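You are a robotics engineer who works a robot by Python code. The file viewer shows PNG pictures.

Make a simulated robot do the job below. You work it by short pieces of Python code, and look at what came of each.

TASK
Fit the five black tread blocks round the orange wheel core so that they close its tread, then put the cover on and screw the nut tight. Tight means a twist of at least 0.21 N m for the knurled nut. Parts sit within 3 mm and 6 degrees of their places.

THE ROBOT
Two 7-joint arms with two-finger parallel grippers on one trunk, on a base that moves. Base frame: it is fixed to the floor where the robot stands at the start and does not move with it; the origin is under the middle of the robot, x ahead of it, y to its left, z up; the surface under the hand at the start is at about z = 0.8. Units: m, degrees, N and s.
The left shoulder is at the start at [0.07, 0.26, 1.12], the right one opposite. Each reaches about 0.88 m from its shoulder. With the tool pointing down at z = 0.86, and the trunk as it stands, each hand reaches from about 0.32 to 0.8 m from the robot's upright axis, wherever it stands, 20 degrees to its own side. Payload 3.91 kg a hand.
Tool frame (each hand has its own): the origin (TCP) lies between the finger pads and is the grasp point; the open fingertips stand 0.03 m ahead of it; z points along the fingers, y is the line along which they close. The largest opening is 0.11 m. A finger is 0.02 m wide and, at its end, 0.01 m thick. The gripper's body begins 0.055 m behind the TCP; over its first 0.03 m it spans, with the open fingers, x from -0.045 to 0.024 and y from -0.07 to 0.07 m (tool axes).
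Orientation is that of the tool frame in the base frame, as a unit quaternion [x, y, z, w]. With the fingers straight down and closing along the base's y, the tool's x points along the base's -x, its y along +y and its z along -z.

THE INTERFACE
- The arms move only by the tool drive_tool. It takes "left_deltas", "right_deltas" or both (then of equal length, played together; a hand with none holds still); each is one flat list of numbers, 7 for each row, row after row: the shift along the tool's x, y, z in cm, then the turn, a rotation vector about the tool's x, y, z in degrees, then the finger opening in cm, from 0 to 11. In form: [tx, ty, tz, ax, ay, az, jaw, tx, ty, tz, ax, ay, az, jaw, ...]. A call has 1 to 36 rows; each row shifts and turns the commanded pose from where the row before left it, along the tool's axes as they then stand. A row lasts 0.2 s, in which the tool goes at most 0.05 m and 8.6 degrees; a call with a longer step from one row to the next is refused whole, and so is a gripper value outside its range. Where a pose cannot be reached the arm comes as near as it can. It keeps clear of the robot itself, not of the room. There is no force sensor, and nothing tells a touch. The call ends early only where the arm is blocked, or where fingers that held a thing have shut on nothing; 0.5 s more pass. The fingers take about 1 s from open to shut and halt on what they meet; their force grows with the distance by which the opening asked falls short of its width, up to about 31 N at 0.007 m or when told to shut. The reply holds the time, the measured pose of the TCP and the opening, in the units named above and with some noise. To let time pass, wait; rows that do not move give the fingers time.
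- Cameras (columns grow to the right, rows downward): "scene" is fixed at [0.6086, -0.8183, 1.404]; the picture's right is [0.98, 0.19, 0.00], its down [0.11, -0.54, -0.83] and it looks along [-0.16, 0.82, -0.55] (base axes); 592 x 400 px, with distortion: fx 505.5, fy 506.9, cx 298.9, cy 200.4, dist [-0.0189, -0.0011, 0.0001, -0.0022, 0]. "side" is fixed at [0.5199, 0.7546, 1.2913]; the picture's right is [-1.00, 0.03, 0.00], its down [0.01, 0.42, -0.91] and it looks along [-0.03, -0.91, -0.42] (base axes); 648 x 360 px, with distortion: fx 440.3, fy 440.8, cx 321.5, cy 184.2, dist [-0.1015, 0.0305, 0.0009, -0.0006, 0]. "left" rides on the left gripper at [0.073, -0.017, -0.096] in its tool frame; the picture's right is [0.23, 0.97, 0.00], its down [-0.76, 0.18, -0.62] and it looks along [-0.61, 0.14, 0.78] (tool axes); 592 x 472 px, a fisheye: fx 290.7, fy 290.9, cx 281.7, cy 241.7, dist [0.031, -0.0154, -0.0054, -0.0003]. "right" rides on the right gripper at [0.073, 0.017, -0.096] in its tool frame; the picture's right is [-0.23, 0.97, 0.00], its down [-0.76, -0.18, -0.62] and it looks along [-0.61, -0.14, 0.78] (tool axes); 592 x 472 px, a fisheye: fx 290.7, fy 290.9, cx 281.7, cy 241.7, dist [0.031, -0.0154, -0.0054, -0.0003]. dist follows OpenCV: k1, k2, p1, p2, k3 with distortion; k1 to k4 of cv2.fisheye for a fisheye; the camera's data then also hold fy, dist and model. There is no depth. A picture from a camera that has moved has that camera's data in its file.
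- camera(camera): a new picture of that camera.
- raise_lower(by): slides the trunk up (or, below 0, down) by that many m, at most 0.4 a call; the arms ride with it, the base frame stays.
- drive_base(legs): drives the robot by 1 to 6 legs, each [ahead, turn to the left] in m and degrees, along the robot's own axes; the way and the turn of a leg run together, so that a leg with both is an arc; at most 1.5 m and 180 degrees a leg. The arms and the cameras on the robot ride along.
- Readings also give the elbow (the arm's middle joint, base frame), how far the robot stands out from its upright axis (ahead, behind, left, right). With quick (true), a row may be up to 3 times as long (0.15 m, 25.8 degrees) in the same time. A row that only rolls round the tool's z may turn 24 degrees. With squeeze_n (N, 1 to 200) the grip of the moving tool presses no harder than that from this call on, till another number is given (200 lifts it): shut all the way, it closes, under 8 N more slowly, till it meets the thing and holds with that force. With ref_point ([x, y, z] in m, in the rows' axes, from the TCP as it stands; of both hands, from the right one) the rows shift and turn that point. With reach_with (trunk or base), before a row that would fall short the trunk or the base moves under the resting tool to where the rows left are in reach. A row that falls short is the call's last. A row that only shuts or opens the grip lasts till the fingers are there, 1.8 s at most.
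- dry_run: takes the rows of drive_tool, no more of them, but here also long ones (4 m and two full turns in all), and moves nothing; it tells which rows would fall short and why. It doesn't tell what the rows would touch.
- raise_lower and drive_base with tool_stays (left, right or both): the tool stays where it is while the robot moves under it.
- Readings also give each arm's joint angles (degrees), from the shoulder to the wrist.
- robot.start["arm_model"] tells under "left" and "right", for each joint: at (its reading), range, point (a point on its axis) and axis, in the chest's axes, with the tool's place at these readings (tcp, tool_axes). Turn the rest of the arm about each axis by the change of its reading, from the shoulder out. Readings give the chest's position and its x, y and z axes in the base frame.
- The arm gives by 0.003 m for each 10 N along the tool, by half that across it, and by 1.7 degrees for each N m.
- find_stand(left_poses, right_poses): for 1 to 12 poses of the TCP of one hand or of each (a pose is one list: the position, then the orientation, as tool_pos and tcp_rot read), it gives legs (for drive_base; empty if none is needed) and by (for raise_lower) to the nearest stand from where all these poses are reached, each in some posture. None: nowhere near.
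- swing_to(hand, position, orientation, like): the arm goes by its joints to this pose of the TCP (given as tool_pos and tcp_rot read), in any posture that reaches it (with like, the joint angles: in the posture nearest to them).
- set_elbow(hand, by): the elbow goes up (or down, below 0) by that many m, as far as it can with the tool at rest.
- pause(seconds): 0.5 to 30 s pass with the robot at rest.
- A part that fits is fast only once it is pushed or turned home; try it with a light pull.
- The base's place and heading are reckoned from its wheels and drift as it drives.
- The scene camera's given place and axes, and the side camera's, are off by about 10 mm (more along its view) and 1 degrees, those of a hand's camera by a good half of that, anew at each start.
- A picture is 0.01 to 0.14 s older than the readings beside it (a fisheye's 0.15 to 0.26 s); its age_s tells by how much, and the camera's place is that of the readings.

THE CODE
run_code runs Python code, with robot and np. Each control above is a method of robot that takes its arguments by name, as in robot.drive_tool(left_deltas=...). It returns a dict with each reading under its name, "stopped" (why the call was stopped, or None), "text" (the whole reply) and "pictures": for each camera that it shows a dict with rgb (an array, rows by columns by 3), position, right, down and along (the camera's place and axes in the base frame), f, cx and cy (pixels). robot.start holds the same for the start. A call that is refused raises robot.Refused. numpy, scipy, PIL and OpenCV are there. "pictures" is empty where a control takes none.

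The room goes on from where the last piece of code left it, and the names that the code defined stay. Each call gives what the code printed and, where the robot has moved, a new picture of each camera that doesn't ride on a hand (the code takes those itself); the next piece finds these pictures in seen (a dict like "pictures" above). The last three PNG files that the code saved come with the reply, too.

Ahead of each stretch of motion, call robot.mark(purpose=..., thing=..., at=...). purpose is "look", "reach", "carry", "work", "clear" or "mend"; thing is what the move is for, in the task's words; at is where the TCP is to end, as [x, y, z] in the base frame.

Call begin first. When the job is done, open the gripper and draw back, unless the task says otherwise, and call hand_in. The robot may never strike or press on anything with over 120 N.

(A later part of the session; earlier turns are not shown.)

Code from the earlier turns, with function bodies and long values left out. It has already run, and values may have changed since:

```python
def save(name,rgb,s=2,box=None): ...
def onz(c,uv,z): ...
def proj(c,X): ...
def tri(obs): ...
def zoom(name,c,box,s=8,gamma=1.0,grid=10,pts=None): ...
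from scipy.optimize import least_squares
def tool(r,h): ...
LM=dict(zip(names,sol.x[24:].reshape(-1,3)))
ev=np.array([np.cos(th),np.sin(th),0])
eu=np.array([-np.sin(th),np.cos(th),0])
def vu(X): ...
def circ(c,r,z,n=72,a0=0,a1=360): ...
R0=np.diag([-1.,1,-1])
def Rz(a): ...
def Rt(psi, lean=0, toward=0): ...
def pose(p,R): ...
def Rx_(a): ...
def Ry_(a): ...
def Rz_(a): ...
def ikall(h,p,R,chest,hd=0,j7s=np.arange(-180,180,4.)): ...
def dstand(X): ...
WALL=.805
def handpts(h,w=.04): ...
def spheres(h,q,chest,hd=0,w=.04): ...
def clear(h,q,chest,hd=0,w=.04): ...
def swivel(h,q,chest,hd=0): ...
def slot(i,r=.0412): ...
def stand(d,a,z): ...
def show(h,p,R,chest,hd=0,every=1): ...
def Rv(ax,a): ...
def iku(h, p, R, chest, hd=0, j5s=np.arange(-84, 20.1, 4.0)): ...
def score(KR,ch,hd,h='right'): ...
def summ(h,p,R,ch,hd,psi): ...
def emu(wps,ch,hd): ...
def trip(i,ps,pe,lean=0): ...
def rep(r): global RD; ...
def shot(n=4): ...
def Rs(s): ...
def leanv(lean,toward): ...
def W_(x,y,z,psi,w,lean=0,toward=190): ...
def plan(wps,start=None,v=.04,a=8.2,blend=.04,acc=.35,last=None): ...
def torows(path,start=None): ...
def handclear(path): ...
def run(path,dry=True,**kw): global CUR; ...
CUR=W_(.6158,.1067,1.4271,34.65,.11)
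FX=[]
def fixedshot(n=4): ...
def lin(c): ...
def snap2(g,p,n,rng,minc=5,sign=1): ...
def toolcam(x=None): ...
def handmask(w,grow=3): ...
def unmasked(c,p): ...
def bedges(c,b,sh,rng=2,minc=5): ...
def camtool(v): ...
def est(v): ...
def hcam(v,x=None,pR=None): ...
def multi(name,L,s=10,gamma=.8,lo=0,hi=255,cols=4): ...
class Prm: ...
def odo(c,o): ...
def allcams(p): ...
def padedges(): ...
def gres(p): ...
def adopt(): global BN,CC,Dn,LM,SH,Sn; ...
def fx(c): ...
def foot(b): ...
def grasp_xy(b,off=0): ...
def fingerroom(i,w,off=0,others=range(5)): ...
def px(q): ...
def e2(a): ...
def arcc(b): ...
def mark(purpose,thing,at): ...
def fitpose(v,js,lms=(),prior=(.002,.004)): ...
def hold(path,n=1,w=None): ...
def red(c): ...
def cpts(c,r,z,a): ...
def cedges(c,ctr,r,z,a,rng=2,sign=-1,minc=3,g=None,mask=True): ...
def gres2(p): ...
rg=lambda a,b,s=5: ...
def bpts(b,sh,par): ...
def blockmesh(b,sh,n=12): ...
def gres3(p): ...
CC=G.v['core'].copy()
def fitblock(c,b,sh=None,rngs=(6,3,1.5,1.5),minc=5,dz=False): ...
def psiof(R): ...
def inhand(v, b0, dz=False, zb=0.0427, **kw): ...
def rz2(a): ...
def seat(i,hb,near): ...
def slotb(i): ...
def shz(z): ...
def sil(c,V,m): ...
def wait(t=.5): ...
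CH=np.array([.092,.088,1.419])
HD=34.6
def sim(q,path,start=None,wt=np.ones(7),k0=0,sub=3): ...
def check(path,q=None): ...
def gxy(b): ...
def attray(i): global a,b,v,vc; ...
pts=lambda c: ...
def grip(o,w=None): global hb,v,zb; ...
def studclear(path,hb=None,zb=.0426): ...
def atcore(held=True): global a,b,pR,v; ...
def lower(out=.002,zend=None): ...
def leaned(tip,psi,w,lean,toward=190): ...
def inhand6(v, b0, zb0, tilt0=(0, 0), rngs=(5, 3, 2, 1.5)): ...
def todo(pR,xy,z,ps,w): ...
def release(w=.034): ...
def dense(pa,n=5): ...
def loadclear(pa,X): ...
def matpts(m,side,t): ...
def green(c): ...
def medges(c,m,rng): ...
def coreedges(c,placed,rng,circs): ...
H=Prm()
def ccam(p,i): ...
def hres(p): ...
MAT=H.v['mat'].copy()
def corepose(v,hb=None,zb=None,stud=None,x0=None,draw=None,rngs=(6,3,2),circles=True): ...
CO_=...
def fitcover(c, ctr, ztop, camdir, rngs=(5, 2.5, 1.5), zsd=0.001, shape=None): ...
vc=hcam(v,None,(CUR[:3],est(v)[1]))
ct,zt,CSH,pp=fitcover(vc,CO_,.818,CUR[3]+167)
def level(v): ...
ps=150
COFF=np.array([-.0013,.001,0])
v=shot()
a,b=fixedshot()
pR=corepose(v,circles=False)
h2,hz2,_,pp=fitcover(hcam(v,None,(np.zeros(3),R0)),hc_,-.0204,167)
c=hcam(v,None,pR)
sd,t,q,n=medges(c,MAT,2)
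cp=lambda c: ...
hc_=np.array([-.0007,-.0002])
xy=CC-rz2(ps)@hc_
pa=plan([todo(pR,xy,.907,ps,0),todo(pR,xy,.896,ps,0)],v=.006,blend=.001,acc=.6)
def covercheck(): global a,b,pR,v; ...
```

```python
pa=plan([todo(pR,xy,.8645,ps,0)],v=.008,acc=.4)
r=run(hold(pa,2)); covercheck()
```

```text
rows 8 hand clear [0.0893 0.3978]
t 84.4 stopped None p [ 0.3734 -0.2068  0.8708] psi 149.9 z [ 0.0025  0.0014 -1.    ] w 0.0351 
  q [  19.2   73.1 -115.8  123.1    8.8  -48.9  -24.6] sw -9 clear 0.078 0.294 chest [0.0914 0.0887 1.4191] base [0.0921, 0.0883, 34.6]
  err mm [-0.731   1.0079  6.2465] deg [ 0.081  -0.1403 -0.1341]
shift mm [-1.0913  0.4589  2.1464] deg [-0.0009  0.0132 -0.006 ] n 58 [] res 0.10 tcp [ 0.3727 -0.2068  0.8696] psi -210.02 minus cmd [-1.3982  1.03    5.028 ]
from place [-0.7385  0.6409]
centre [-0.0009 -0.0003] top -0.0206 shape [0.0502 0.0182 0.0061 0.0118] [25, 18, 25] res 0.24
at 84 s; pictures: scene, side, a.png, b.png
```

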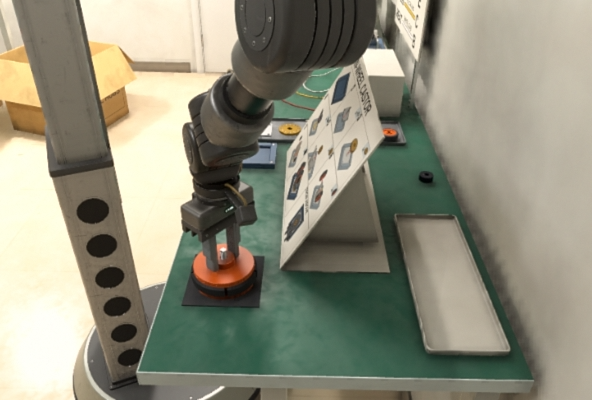

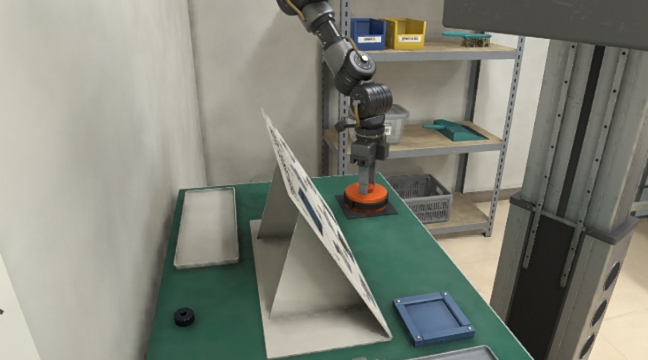

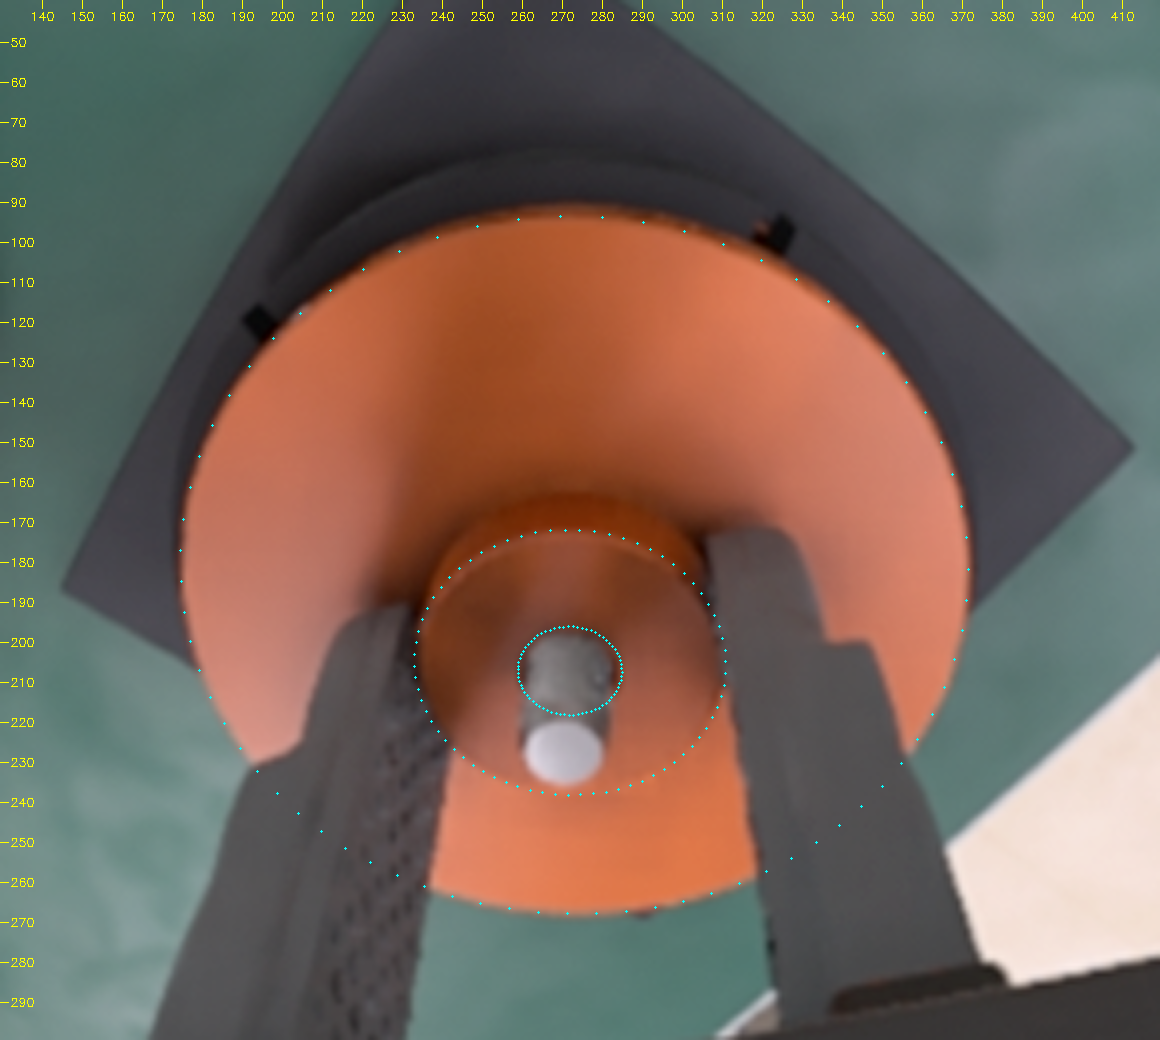

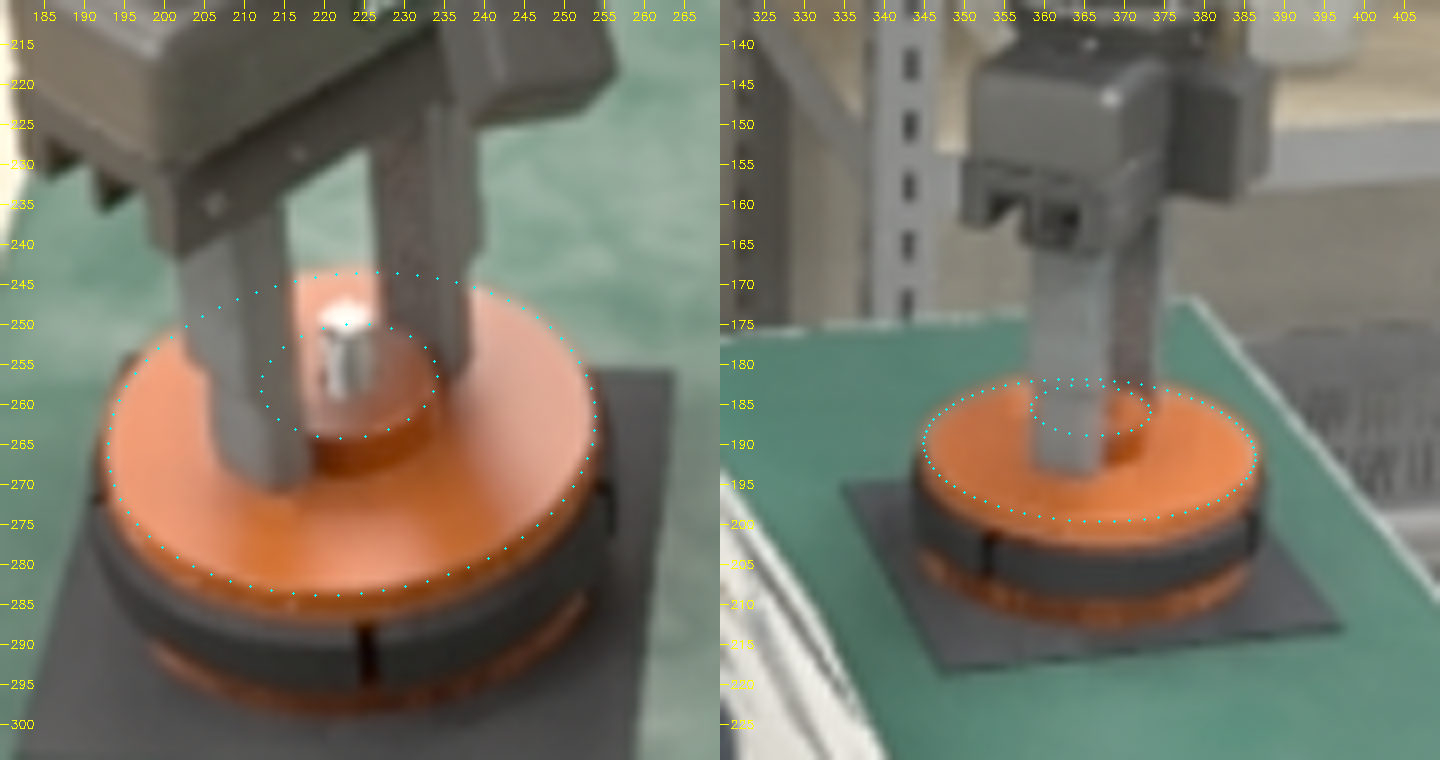

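```python
for i,uv in((0,(357.5,172)),(3,(371,203)),(8,(361,178.5))):
    c=ccam(H.v,i); zs=np.arange(.840,.856,.0002); d=[np.linalg.norm(onz(c,uv,z)[0,:2]-CC) for z in zs]; print('thread starts at',zs[np.argmin(np.abs(np.array(d)-.0048))].round(4))
print('nut',LM['nut'],vu(LM['nut'])); print(tri([(fx(a),(426,174)),(fx(b),(184,313))]))
print('nut dia',np.linalg.norm(np.diff(onz(fx(a),[(418.6,175),(433,175.5)],.814),axis=0)))
multi('b.png',[(a,(405,160,445,195),proj(fx(a),circ(LM['nut'],.016,.8145,24))),(b,(164,298,204,333),np.vstack([proj(fx(b),circ(LM['nut'],.016,z,24)) for z in(.8145,.80)]))],16,.5,0,255)
N=LM['nut'][:2].copy()
s1=CUR.copy(); s1[6]=.048
def nutpath(psn=10,zz=.90): return plan([W_(*s1[:2],.925,s1[3]-3,.048),W_(.50,-.26,.92,110,.05),W_(.68,-.28,.90,65,.05),W_(.752,-.17,zz,40,.05),W_(.705,.12,zz,psn+2,.05),W_(N[0]-.006,N[1],.885,psn,.05),W_(N[0]-.001,N[1],.862,psn,.05)],s1,blend=.04)
pa=nutpath()
for wt in([1,1,1,1,1,1,1],[1,1,2.2,1,1,1,1],[1,1,10,1,1,1,1]):
    Q=sim(RD['right_joint angles'],pa,s1,np.array(wt)); c=np.array([clear('right',q,CH,HD,.05) for q in Q]); print(len(pa),c.min(0),c.argmin(0),c[-1],Q[-1].round(),[int(swivel('right',q,CH,HD)) for q in Q[::3]])
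show('right',[*N,.833],Rt(10),CH,HD,15)
```

```text
thread starts at 0.8484
thread starts at 0.8482
thread starts at 0.848
nut [0.7193 0.1946 0.8148] [[0.7423 0.0656 0.8148]]
(array([0.7192, 0.1941, 0.8147]), [0.0003, 0.0003])
nut dia 0.03235999547015526
26 [ 0.043  -0.0003] [17 25] [ 0.0888 -0.0003] [ 59.  19. -87.  44. -64. -15. 135.] [-8, 6, 20, 32, 41, 54, 65, 73, 71]
26 [0.043  0.0101] [17 25] [0.0888 0.0101] [  65.   19. -105.   48.  -57.   -3.  146.] [-8, 6, 20, 31, 37, 46, 53, 59, 56]
26 [0.043  0.0157] [17 25] [0.0888 0.0157] [  68.   18. -115.   51.  -52.    2.  153.] [-8, 6, 20, 30, 36, 42, 48, 52, 49]
   sw -180 [ 28   0   1  53   1 -81  23] clear -0.037 0.015 elbow [0.47 0.03 1.1 ]
   sw -164 [ 31  -4   4  49  30 -78  -6] clear -0.041 0.015 elbow [0.46 0.06 1.11]
   sw -149 [ 35  -8  11  44  45 -72 -24] clear -0.028 0.015 elbow [0.47 0.09 1.13]
   sw -134 [ 39 -10  20  39  53 -64 -36] clear -0.013 0.015 elbow [0.47 0.11 1.14]
   sw -117 [ 43 -12  32  35  58 -55 -46] clear 0.003 0.015 elbow [0.49 0.12 1.16]
   sw -101 [ 47 -13  44  33  61 -45 -55] clear 0.021 0.015 elbow [0.5  0.13 1.18]
   sw  -84 [ 51 -14  59  31  62 -33 -64] clear 0.038 0.015 elbow [0.51 0.14 1.19]
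   sw  -69 [ 55 -14  76  32  62 -21 -74] clear 0.053 0.015 elbow [0.52 0.14 1.21]
   sw  -54 [ 60 -13  97  36  58  -6 -88] clear 0.067 0.013 elbow [0.53 0.14 1.23]
   sw  -39 [  66  -12  122   43   47    8 -106] clear 0.079 0.015 elbow [0.54 0.15 1.25]
   sw  -23 [  72   -9  147   49   31   18 -126] clear 0.084 0.015 elbow [0.56 0.14 1.28]
   sw   23 [  72   10 -147   49  -30   18  174] clear 0.086 0.015 elbow [0.61 0.07 1.28]
   sw   38 [  66   14 -122   43  -47    8  154] clear 0.090 0.015 elbow [0.61 0.05 1.25]
   sw   53 [ 60  15 -97  36 -57  -5 136] clear 0.085 0.007 elbow [0.6  0.04 1.23]
   sw   70 [ 54  15 -74  32 -62 -21 121] clear 0.073 -0.002 elbow [0.59 0.03 1.21]
   sw   85 [ 50  15 -57  31 -62 -34 111] clear 0.060 -0.003 elbow [0.58 0.02 1.19]
   sw  101 [ 46  14 -43  33 -61 -45 102] clear 0.044 0.001 elbow [0.57 0.01 1.18]
   sw  118 [ 42  13 -30  35 -58 -56  93] clear 0.026 0.009 elbow [0.56 0.01 1.16]
   sw  134 [ 38  12 -18  39 -53 -65  83] clear 0.005 0.015 elbow [0.54 0.   1.14]
   sw  150 [ 34   9  -9  44 -44 -73  70] clear -0.017 0.015 elbow [0.52 0.   1.13]
   sw  166 [ 30   5  -2  50 -28 -79  51] clear -0.037 0.015 elbow [0.49 0.01 1.11]
   sw  180 [ 28   0   1  53   0 -81  24] clear -0.037 0.015 elbow [0.47 0.03 1.1 ]
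at 84 s; pictures: b.png
```

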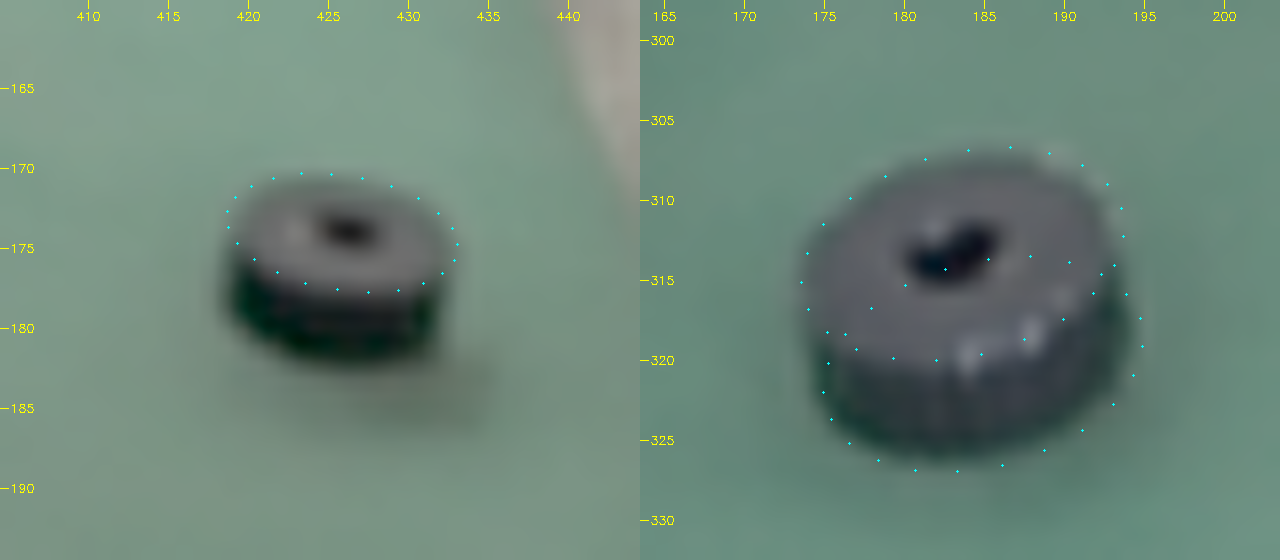

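```python
L=[]
for fa,fb in FX:
    if round(fb['rd']['time'],1) in(52.3,41.2):
        q=fb['rd']['right_joint angles']; c=fx(fb); sp,jp=spheres('right',q,CH,HD); P_=[]
        for s in [sp[13],sp[17],sp[21]]:
            d=s[:3]-c['position']; d/=np.linalg.norm(d); e1=np.cross(d,[0,0,1]); e1/=np.linalg.norm(e1); e3=np.cross(d,e1); t=np.linspace(0,6.28,50)
            P_.append(proj(c,s[:3]+s[3]*(np.outer(np.cos(t),e1)+np.outer(np.sin(t),e3))))
        u=vu(jp[4])[0,1]; P_.append(proj(c,[ev*WALL+eu*u+[0,0,z] for z in np.arange(.8,1.25,.01)]))
        L.append((fb,(120,10,280,250),np.vstack(P_)))
multi('a.png',L,5,.7,0,255)
```

```text
at 84 s; pictures: a.png
```

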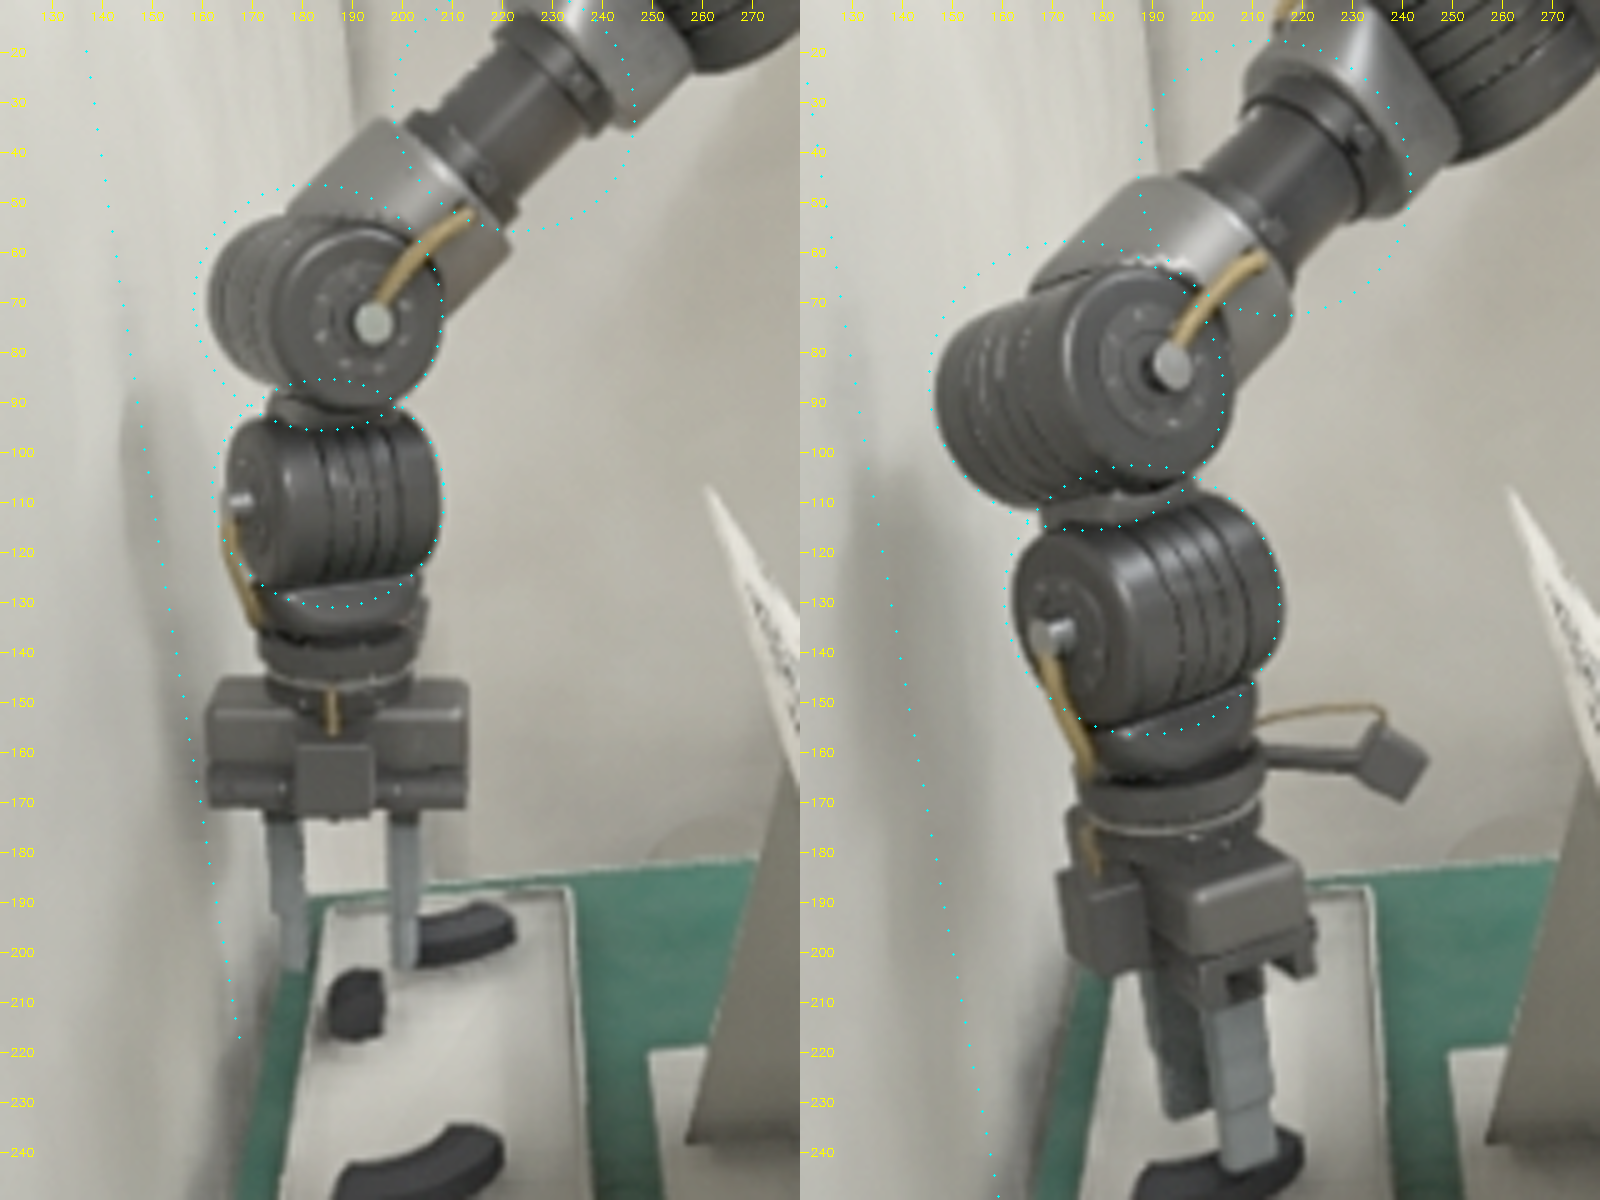

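```python
def nutpath2(ps,back=.02,zz=.895): return plan([W_(*s1[:2],.925,s1[3]-3,.048),W_(.50,-.26,.92,ps[0],.05),W_(.68,-.275,.90,ps[1],.05),W_(.745,-.17,zz,ps[2],.05),W_(N[0]-back-.003,N[1]-.03,zz,ps[3],.05),W_(N[0]-back,N[1]-.003,.872,ps[3],.05)],s1,blend=.04)
for pss in([130,110,100,100],[115,75,60,100],[110,65,40,10]):
    pa=nutpath2(pss)
    for wt in([1,1,1,1,1,1,1],[1,1,2.2,1,1,1,1]):
        pf=np.vstack([pa,plan([W_(*N,.856,pss[3],.05),W_(*N,.833,pss[3],.05)],pa[-1])])
        Q=sim(RD['right_joint angles'],pf,s1,np.array(wt)); c=np.array([clear('right',q,CH,HD,.05) for q in Q]); print(pss,len(pa),c[:len(pa)].min(0),c[len(pa):].min(0),Q[-1].round(),[int(swivel('right',q,CH,HD)) for q in Q[::3]])
```

```text
[130, 110, 100, 100] 24 [0.0623 0.0173] [0.0839 0.0046] [ 59.  15. -95.  35. -58.  -6.  45.] [-8, 9, 25, 37, 49, 58, 66, 71, 66]
[130, 110, 100, 100] 24 [0.0623 0.0261] [0.0881 0.0087] [  62.   15. -108.   39.  -54.    1.   54.] [-8, 8, 25, 34, 42, 50, 56, 59, 55]
[115, 75, 60, 100] 24 [0.0639 0.0205] [0.0858 0.0078] [  61.   15. -101.   37.  -56.   -3.   49.] [-8, 8, 24, 35, 48, 57, 64, 67, 61]
[115, 75, 60, 100] 24 [0.0639 0.0274] [0.0886 0.0087] [  63.   15. -110.   39.  -53.    2.   55.] [-8, 8, 23, 33, 42, 49, 55, 57, 53]
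[110, 65, 40, 10] 26 [0.0411 0.0138] [0.0788 0.0012] [ 58.  15. -89.  34. -60. -11. 130.] [-8, 6, 20, 31, 40, 53, 63, 72, 75, 63]
[110, 65, 40, 10] 26 [0.0411 0.0246] [0.0788 0.011 ] [  62.   15. -106.   38.  -55.   -0.  142.] [-8, 6, 20, 31, 37, 45, 53, 59, 60, 51]
at 84 s; pictures: none, as the robot has not moved
```

```python
mark('clear','cover',[*CUR[:2],.925])
s=CUR.copy(); s[2]+=.0048
r=run(hold([s],1,.048),dry=False); s1=CUR.copy()
pa=nutpath2([128,105,95,100]); print(handclear(dense(pa)))
mark('reach','knurled nut',[*N,.833])
r=run(hold(pa,3)); v=shot(); a,b=fixedshot(); vc=hcam(v); save('a.png',v['rgb'],2); print(RD['right_elbow'])
cp2=lambda c:proj(fx(c),np.vstack([circ(CC,.0502,.8367),circ(CC,.018,.849,24),circ(CC,.054,.8264),circ(CC,.054,.813)]))
multi('b.png',[(a,(180,235,270,305),cp2(a)),(b,(320,160,410,230),cp2(b))],8,.7,0,255)
zoom('c.png',b,(90,40,330,345),4,.7,20,proj(fx(b),[ev*.8095+eu*.066+[0,0,z] for z in np.arange(.8,1.25,.01)]))
```

```text
rows 2 hand clear [0.0745 0.3978]
t 85.1 stopped None p [ 0.3735 -0.2069  0.8703] psi 149.9 z [ 0.0025  0.0014 -1.    ] w 0.0484 
  q [  19.1   73.  -115.7  123.2    8.8  -49.1  -24.7] sw -9 clear 0.074 0.294 chest [0.0918 0.0873 1.419 ] base [0.0921, 0.0883, 34.6]
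  err mm [-0.631   0.9079  0.9465] deg [ 0.081  -0.1403 -0.1341]
[0.0605 0.0289]
rows 27 hand clear [0.0621 0.0289]
t 90.6 stopped None p [0.7008 0.1912 0.8725] psi 99.8 z [-0.0046  0.0039 -1.    ] w 0.0484 
  q [ 61.2  22.6 -91.8  55.3 -63.8 -13.9  54.5] sw 69 clear 0.092 0.018 chest [0.0906 0.0862 1.4191] base [0.0921, 0.0883, 34.6]
  err mm [ 1.4883 -0.4089  0.5   ] deg [ 0.221   0.2634 -0.1834]
[0.6228, -0.0032, 1.2462]
at 91 s; pictures: scene, side, a.png, b.png, c.png
```

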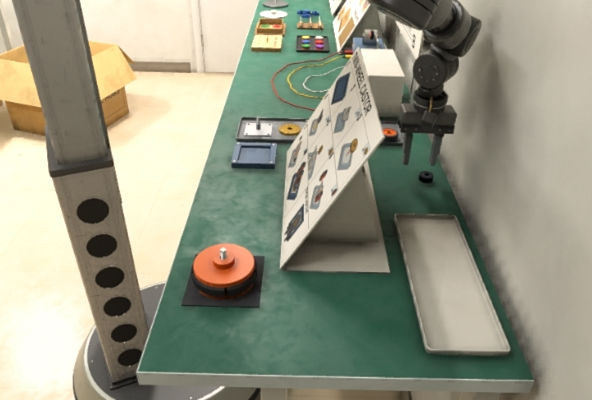

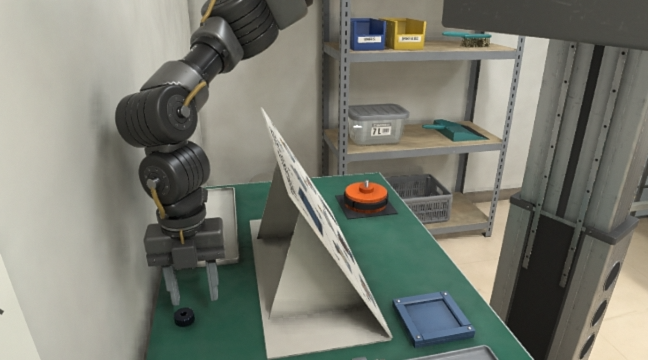

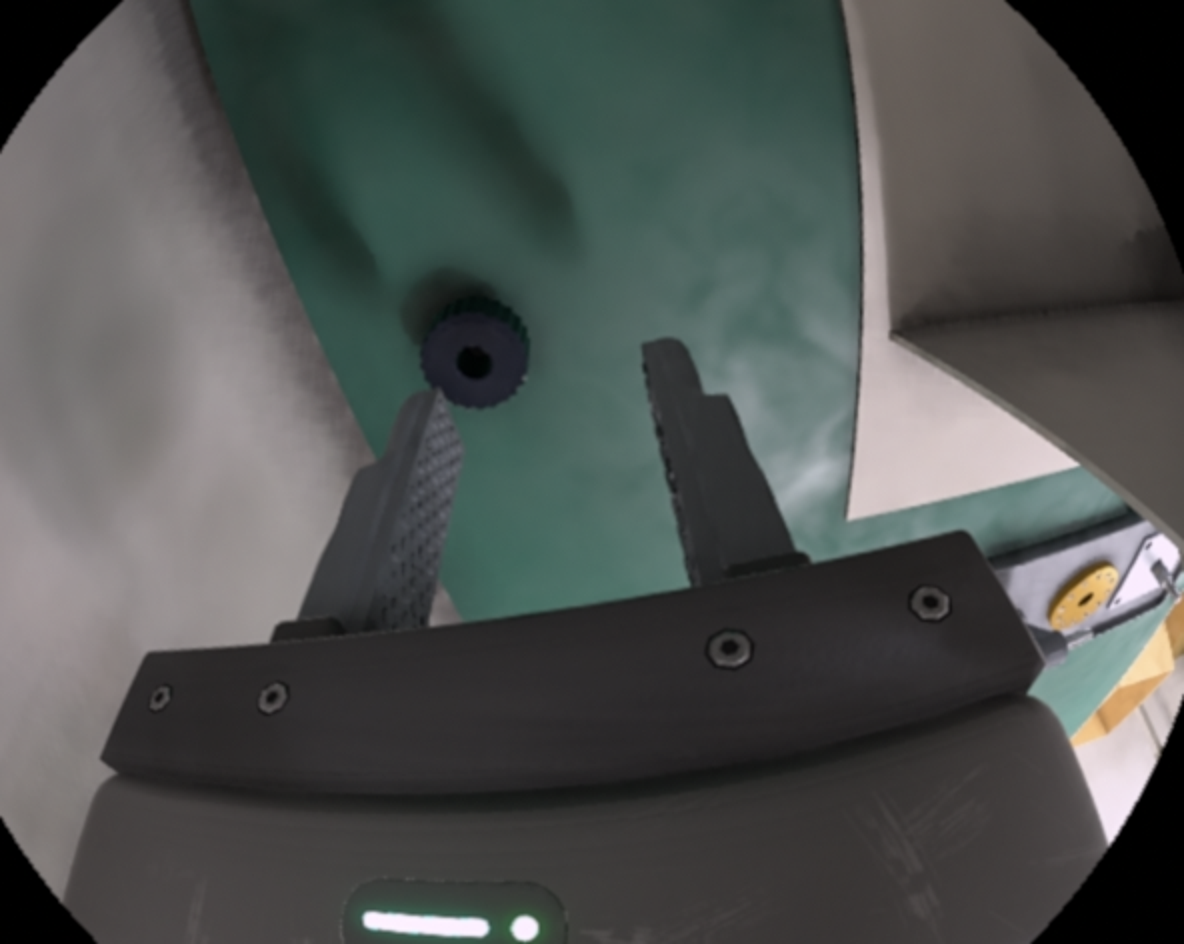

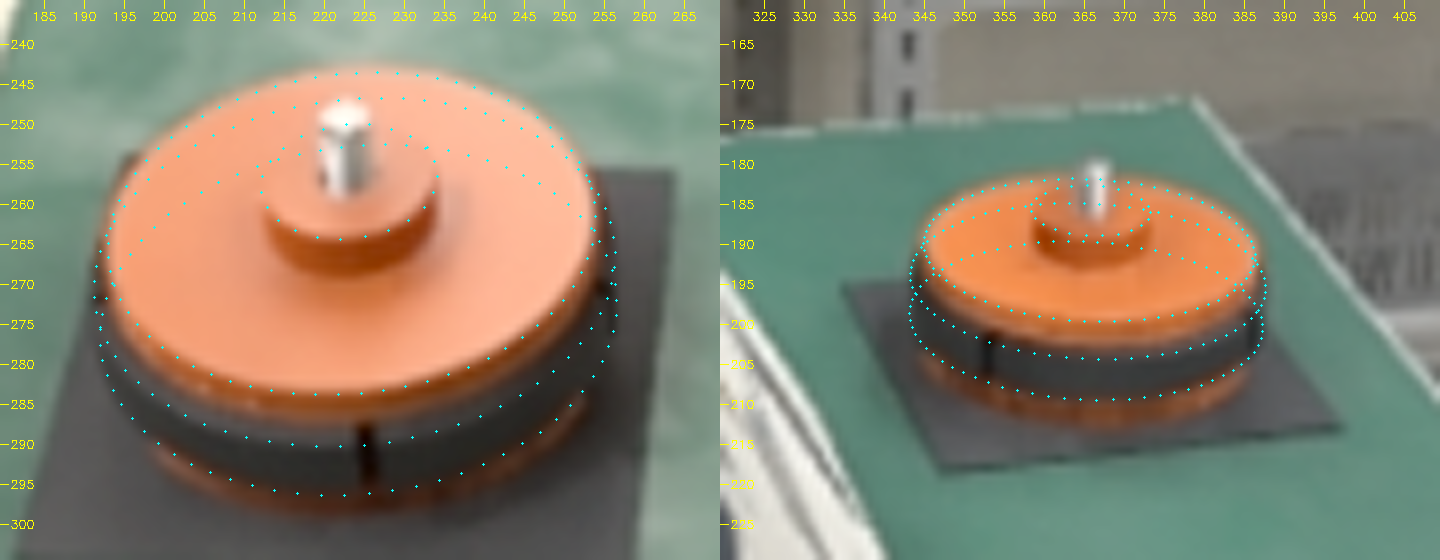

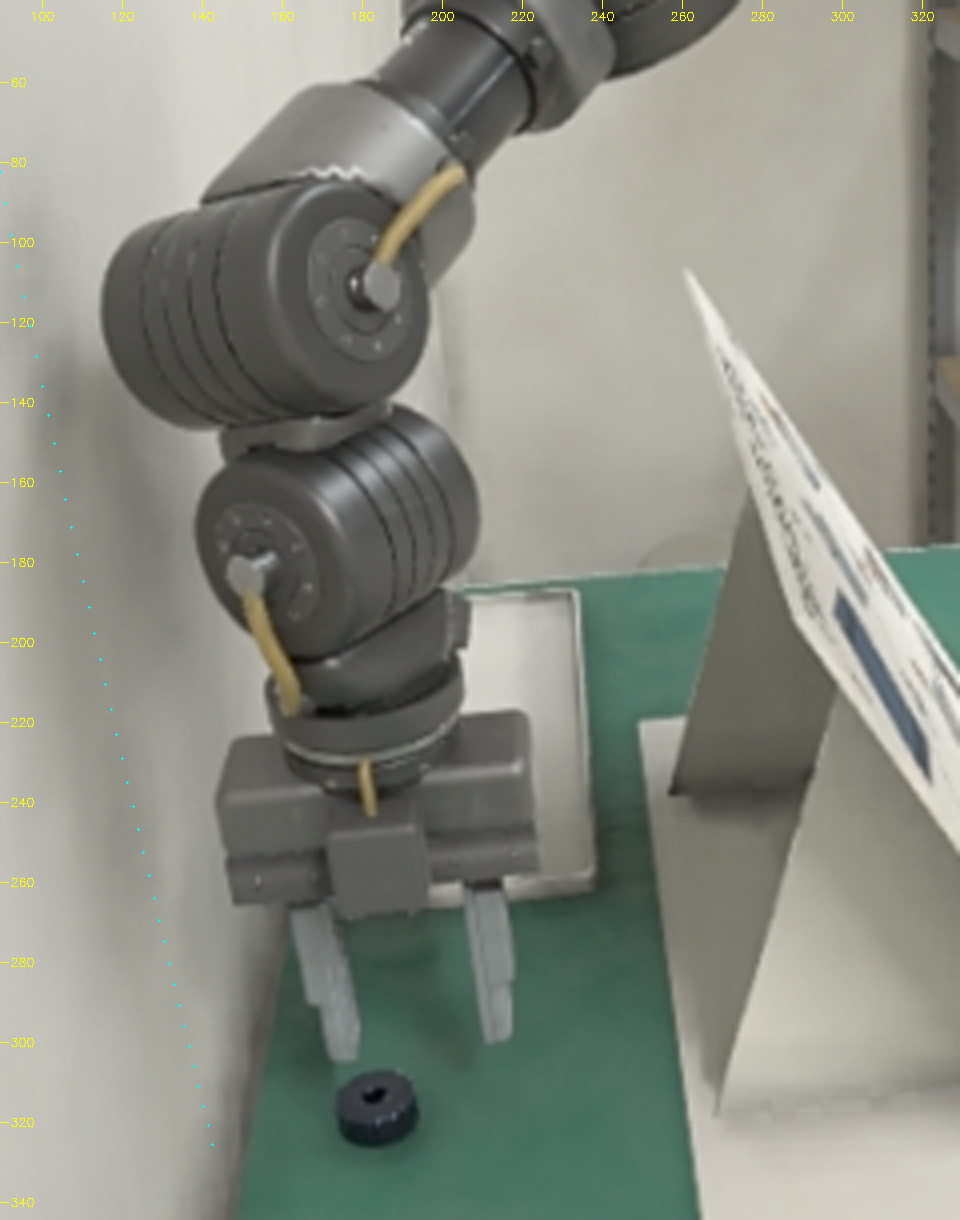

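```python
v1=v
r=rep(robot.set_elbow(hand='right',by=0.045)); RD['cmd']=CUR.copy(); print(RD['right_elbow'],(tool(r,'right')[0]-CUR[:3])*1000)
v=shot(6); a,b=fixedshot(); vc=hcam(v,None,(CUR[:3],est(v)[1])); print((camtool(v)[0]-CUR[:3])*1000)
np_=lambda c:np.vstack([proj(c,circ(N,.0155,.8142,36)),proj(c,circ(N,.005,.8142,16)),proj(c,circ(N,.0155,.80,18,210,330))])
multi('a.png',[(v1,(195,135,280,220),np_(hcam(v1,None,(CUR[:3],est(v1)[1])))),(v,(195,135,280,220),np_(vc))],9,.6,0,110)
zoom('c.png',b,(90,40,330,345),3,.7,20,proj(fx(b),[ev*.8095+eu*.066+[0,0,z] for z in np.arange(.8,1.25,.01)]))
```

```text
t 91.8 stopped None p [0.7012 0.1915 0.8724] psi 99.8 z [-0.0043  0.001  -1.    ] w 0.0484 
  q [  72.2   19.7 -122.    61.1  -48.8    2.2   71.8] sw 46 clear 0.094 0.028 chest [0.0916 0.0874 1.4182] base [0.0921, 0.0883, 34.6]
[0.6387, 0.0245, 1.2923] [ 1.8883 -0.1089  0.4   ]
[0.1725 0.4936 0.3131]
at 92 s; pictures: scene, side, a.png, c.png
```

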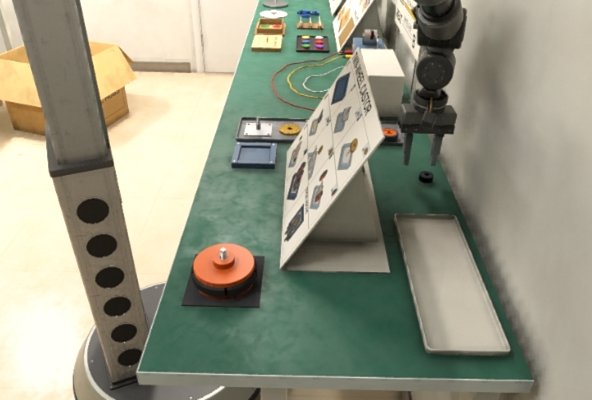

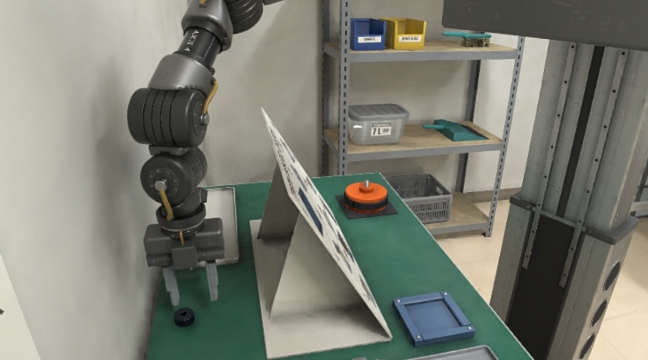

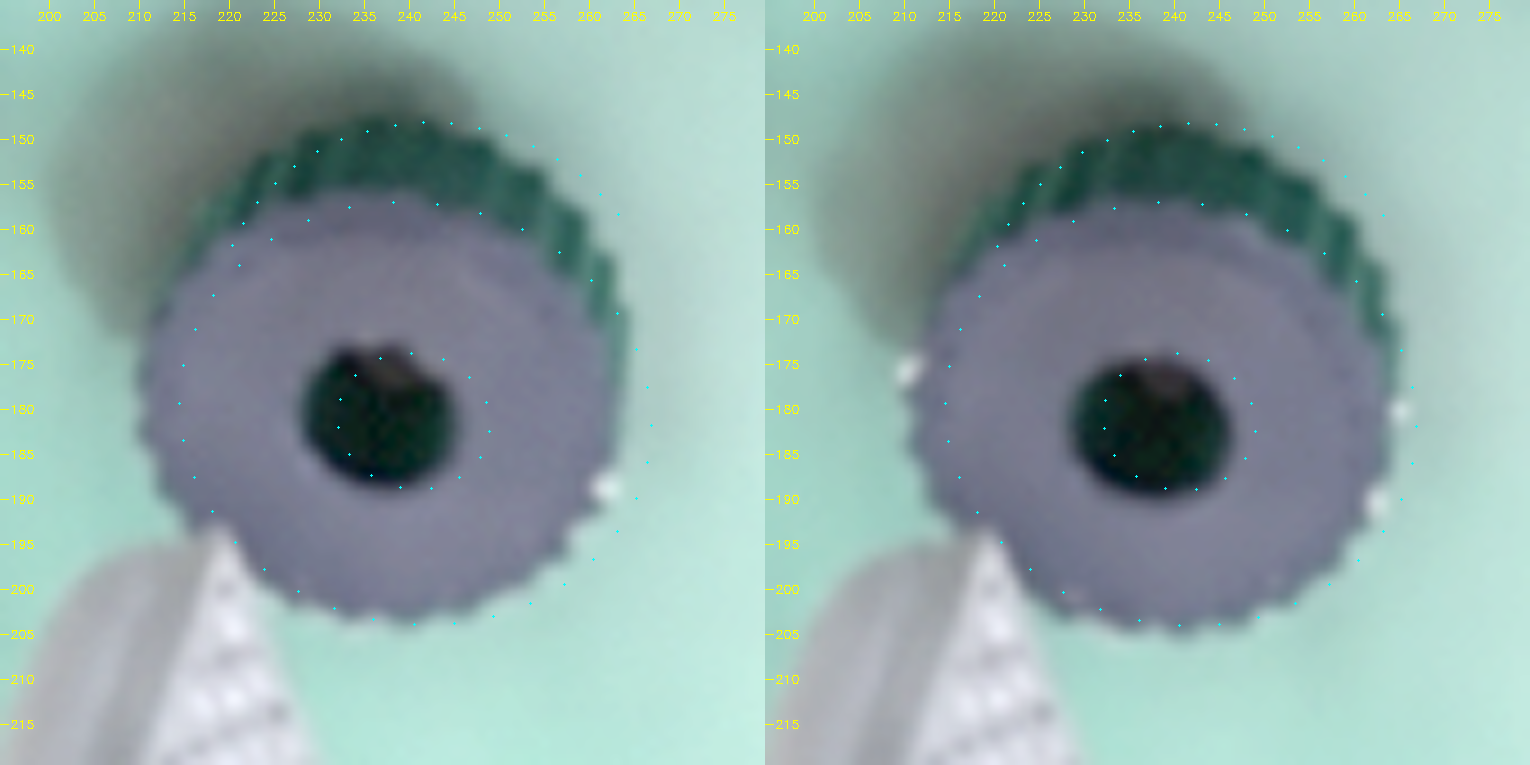

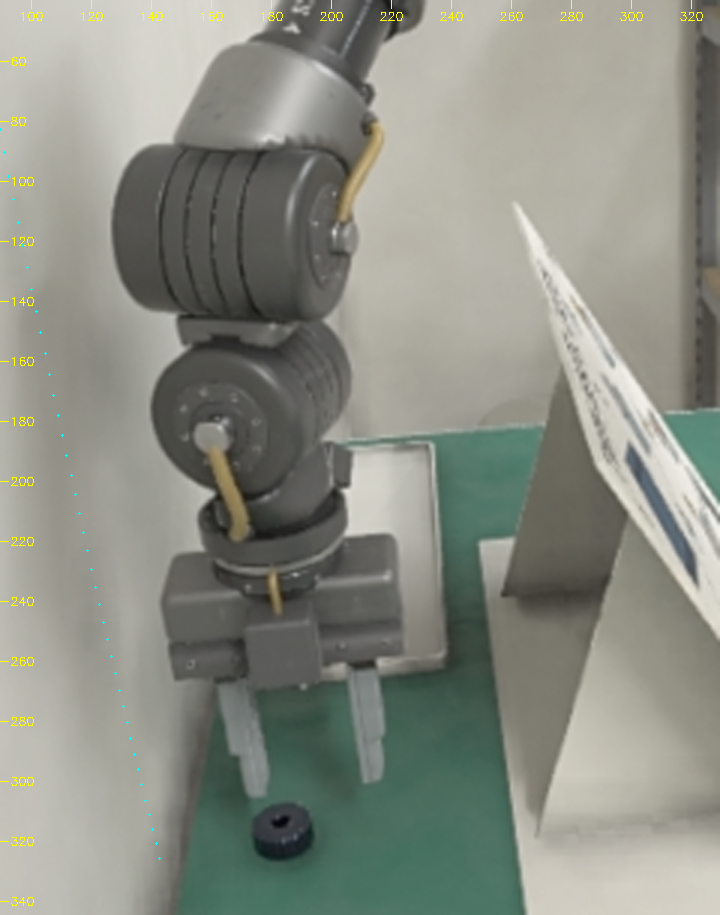

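```python
Nc=onz(vc,(237.5,181.8),.8142)[0,:2]; print(Nc,Nc-N)
pa=plan([W_(*Nc,.856,CUR[3],.05),W_(*Nc,.8335,CUR[3],.05)],v=.015,blend=.008); Q=check(pa); print(pa[:,:3])
r=run(hold(pa,1,0.0)); v=shot(6); a,b=fixedshot()
tc=hcam(v,None,(np.zeros(3),R0)); zt=.8142-.8335
multi('a.png',[(v,(225,155,320,245),np.vstack([proj(tc,circ([0,0],.016,zt-.001,36)),proj(tc,circ([0,0],.0054,zt,16)),proj(tc,circ([0,0],.016,zt-.014,18,110,230))]))],10,.6,0,110)
zoom('c.png',b,(90,100,270,345),4,.7,20,proj(fx(b),[ev*.8095+eu*.066+[0,0,z] for z in np.arange(.8,1.25,.01)]))
```

```text
[0.7211 0.1947] [0.0018 0.    ]
predicted: rows 6 min clear [0.09   0.0069] at [5 5] end q [  66.   14. -123.   43.  -46.    9.   64.] sw [45, 39]
[[0.7026 0.1921 0.8696]
 [0.7093 0.193  0.8647]
 [0.7183 0.1943 0.8572]
 [0.7211 0.1947 0.8459]
 [0.7211 0.1947 0.8376]
 [0.7211 0.1947 0.8335]]
rows 7 hand clear [0.0955 0.0069]
t 94.1 stopped None p [0.7206 0.1957 0.8342] psi 100.0 z [-0.0046  0.0039 -1.    ] w 0.0308 
  q [  66.5   13.3 -124.2   42.2  -45.8   10.5   65. ] sw 36 clear 0.090 0.006 chest [0.0916 0.0871 1.4183] base [0.0921, 0.0883, 34.6]
  err mm [-0.5176  1.0438  0.7   ] deg [ 0.221   0.2633 -0.0219]
at 94 s; pictures: scene, side, a.png, c.png
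```

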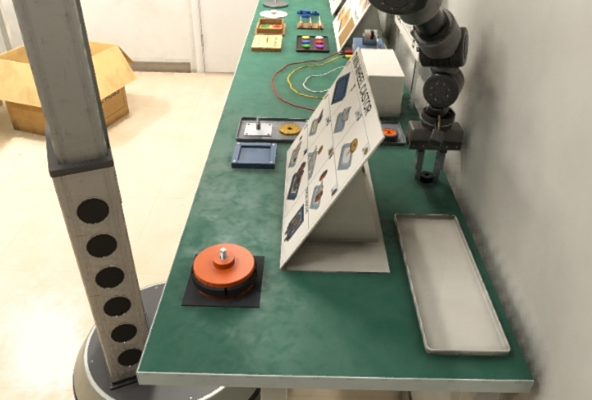

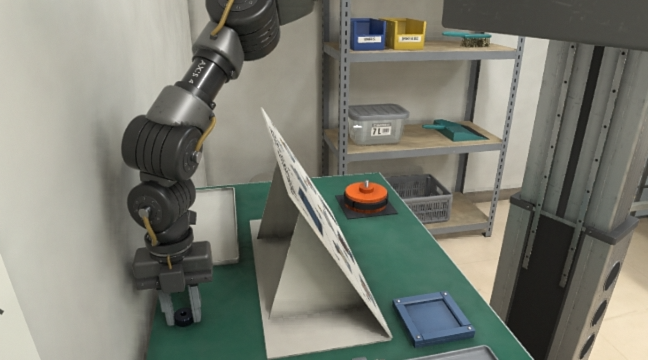

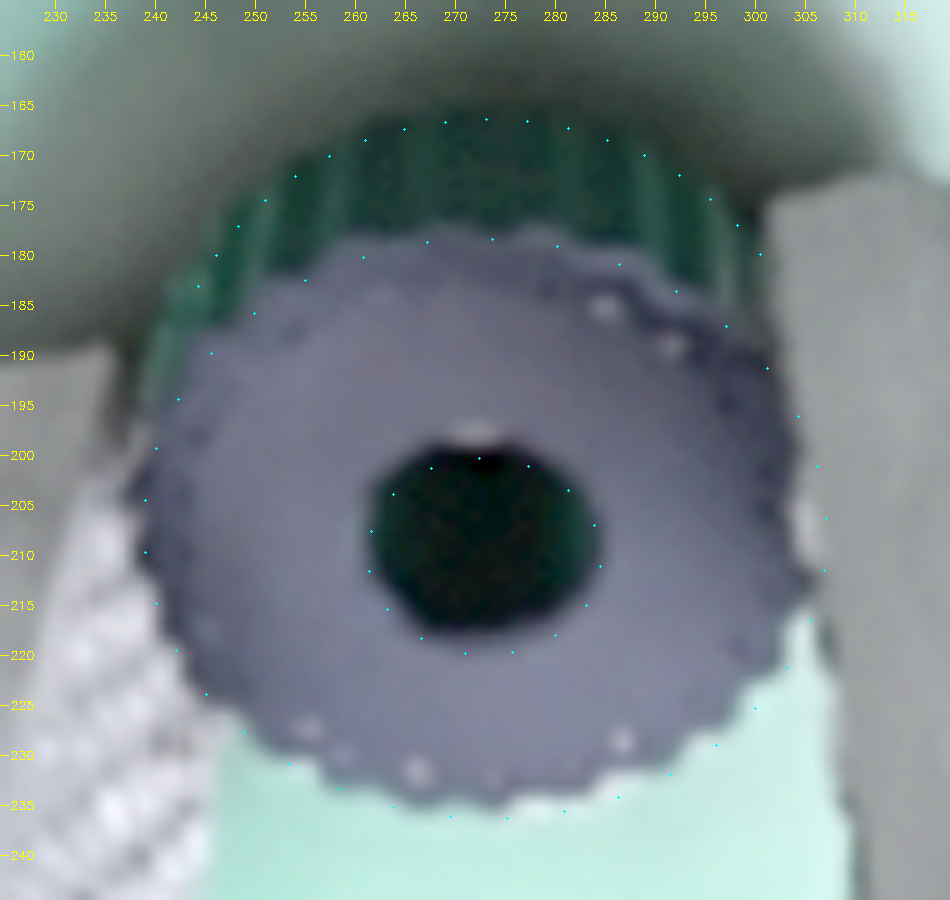

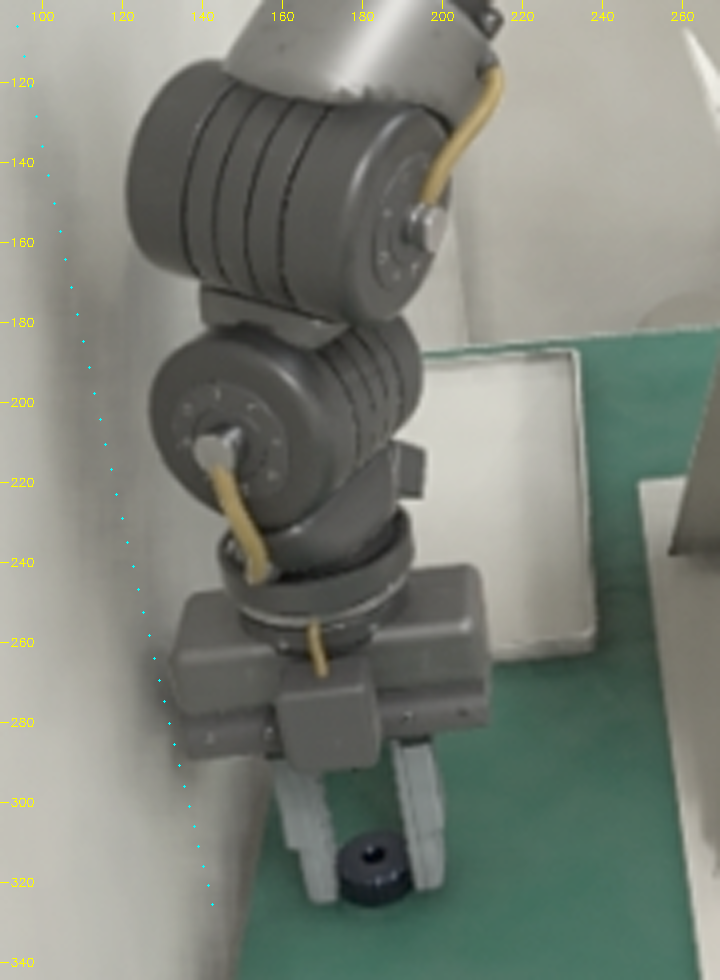

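```python
zt=-.0198; hn=onz(tc,(272.8,208.2),zt)[0,:2]; print(hn); ps=275; xy=CC-rz2(ps)@hn; COFF=np.array([-.001,.0008,0])
pa=plan([W_(CUR[0]-.016,CUR[1]-.004,.875,CUR[3],0),W_(.742,-.16,.88,122,0),W_(.675,-.285,.89,145,0),W_(.52,-.285,.915,205,0),W_(*(xy-COFF[:2]),.918,ps-5,0),W_(*(xy-COFF[:2]),.908,ps,0)],blend=.04,a=8.4); Q=check(pa); print(handclear(dense(pa)))
c=np.array([clear('right',q,CH,HD) for q in sim(RD['right_joint angles'],pa)]); print(c.T.round(3)); assert c[:,0].min()>.03 and c[1:,1].min()>.012
print([(round(float(np.linalg.norm(s[:2]-CC)),3),round(float(s[2])-.034,3)) for s in pa[-7:]])
mark('carry','knurled nut',[*xy,.895])
r=run(hold(pa,3))
def nutcheck():
    global v,pR,a,b
    v=shot(); a,b=fixedshot(3); pR=corepose(v,circles=False); print('nut axis from stud',(pR[0][:2]+rz2(CUR[3])@hn-CC)*1000)
    c=hcam(v,None,pR)
    zoom('a.png',v,(200,120,350,260),7,.6,10,np.vstack([proj(tc,circ(hn,.016,zt-.001,36)),proj(tc,circ(hn,.0054,zt,16)),proj(c,circ(CC,.018,.849,36)),proj(c,circ(CC,.004,.8666,8))]))
    multi('b.png',[(a,(180,215,270,305),None),(b,(320,140,410,230),None)],8,.6,0,255)
nutcheck()
```

```text
[-0.0009  0.0001]
predicted: rows 31 min clear [0.0568 0.0119] at [24  0] end q [  36.   76. -136.  130.   15.  -51. -151.] sw [40, 44, 41, 35, 30, 27, 24, 17, 8, -3, -12]
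[0.0559 0.0069]
[[0.099 0.1   0.094 0.092 0.089 0.086 0.083 0.081 0.078 0.075 0.075 0.075 0.083 0.098 0.102 0.096 0.087 0.084 0.085 0.08  0.078 0.083 0.071 0.058
  0.057 0.067 0.087 0.091 0.094 0.096 0.092]
 [0.012 0.021 0.026 0.027 0.03  0.032 0.034 0.036 0.039 0.041 0.052 0.073 0.098 0.115 0.129 0.142 0.155 0.169 0.186 0.203 0.222 0.241 0.26  0.281
  0.291 0.284 0.276 0.27  0.265 0.262 0.26 ]]
[(0.093, 0.882), (0.073, 0.883), (0.052, 0.883), (0.032, 0.883), (0.012, 0.883), (0.002, 0.88), (0.002, 0.874)]
rows 34 hand clear [0.0568 0.0119]
t 101.0 stopped None p [ 0.375  -0.2076  0.9097] psi 275.0 z [-0.0027 -0.003  -1.    ] w 0.0308 
  q [  28.7   77.3 -125.8  130.3    9.8  -51.  -150.6] sw -9 clear 0.096 0.287 chest [0.0915 0.0869 1.4185] base [0.0921, 0.0883, 34.6]
  err mm [-0.108   1.6781  1.7   ] deg [-0.1691  0.1549  0.0284]
shift mm [-0.6453  0.2049 -0.4162] deg [-0.0015  0.0098 -0.0015] n 60 [] res 0.10 tcp [ 0.3743 -0.2083  0.9083] psi -84.98 minus cmd [-0.8449  1.0147  0.3032]
nut axis from stud [0.1551 0.2147]
at 101 s; pictures: scene, side, a.png, b.png
```

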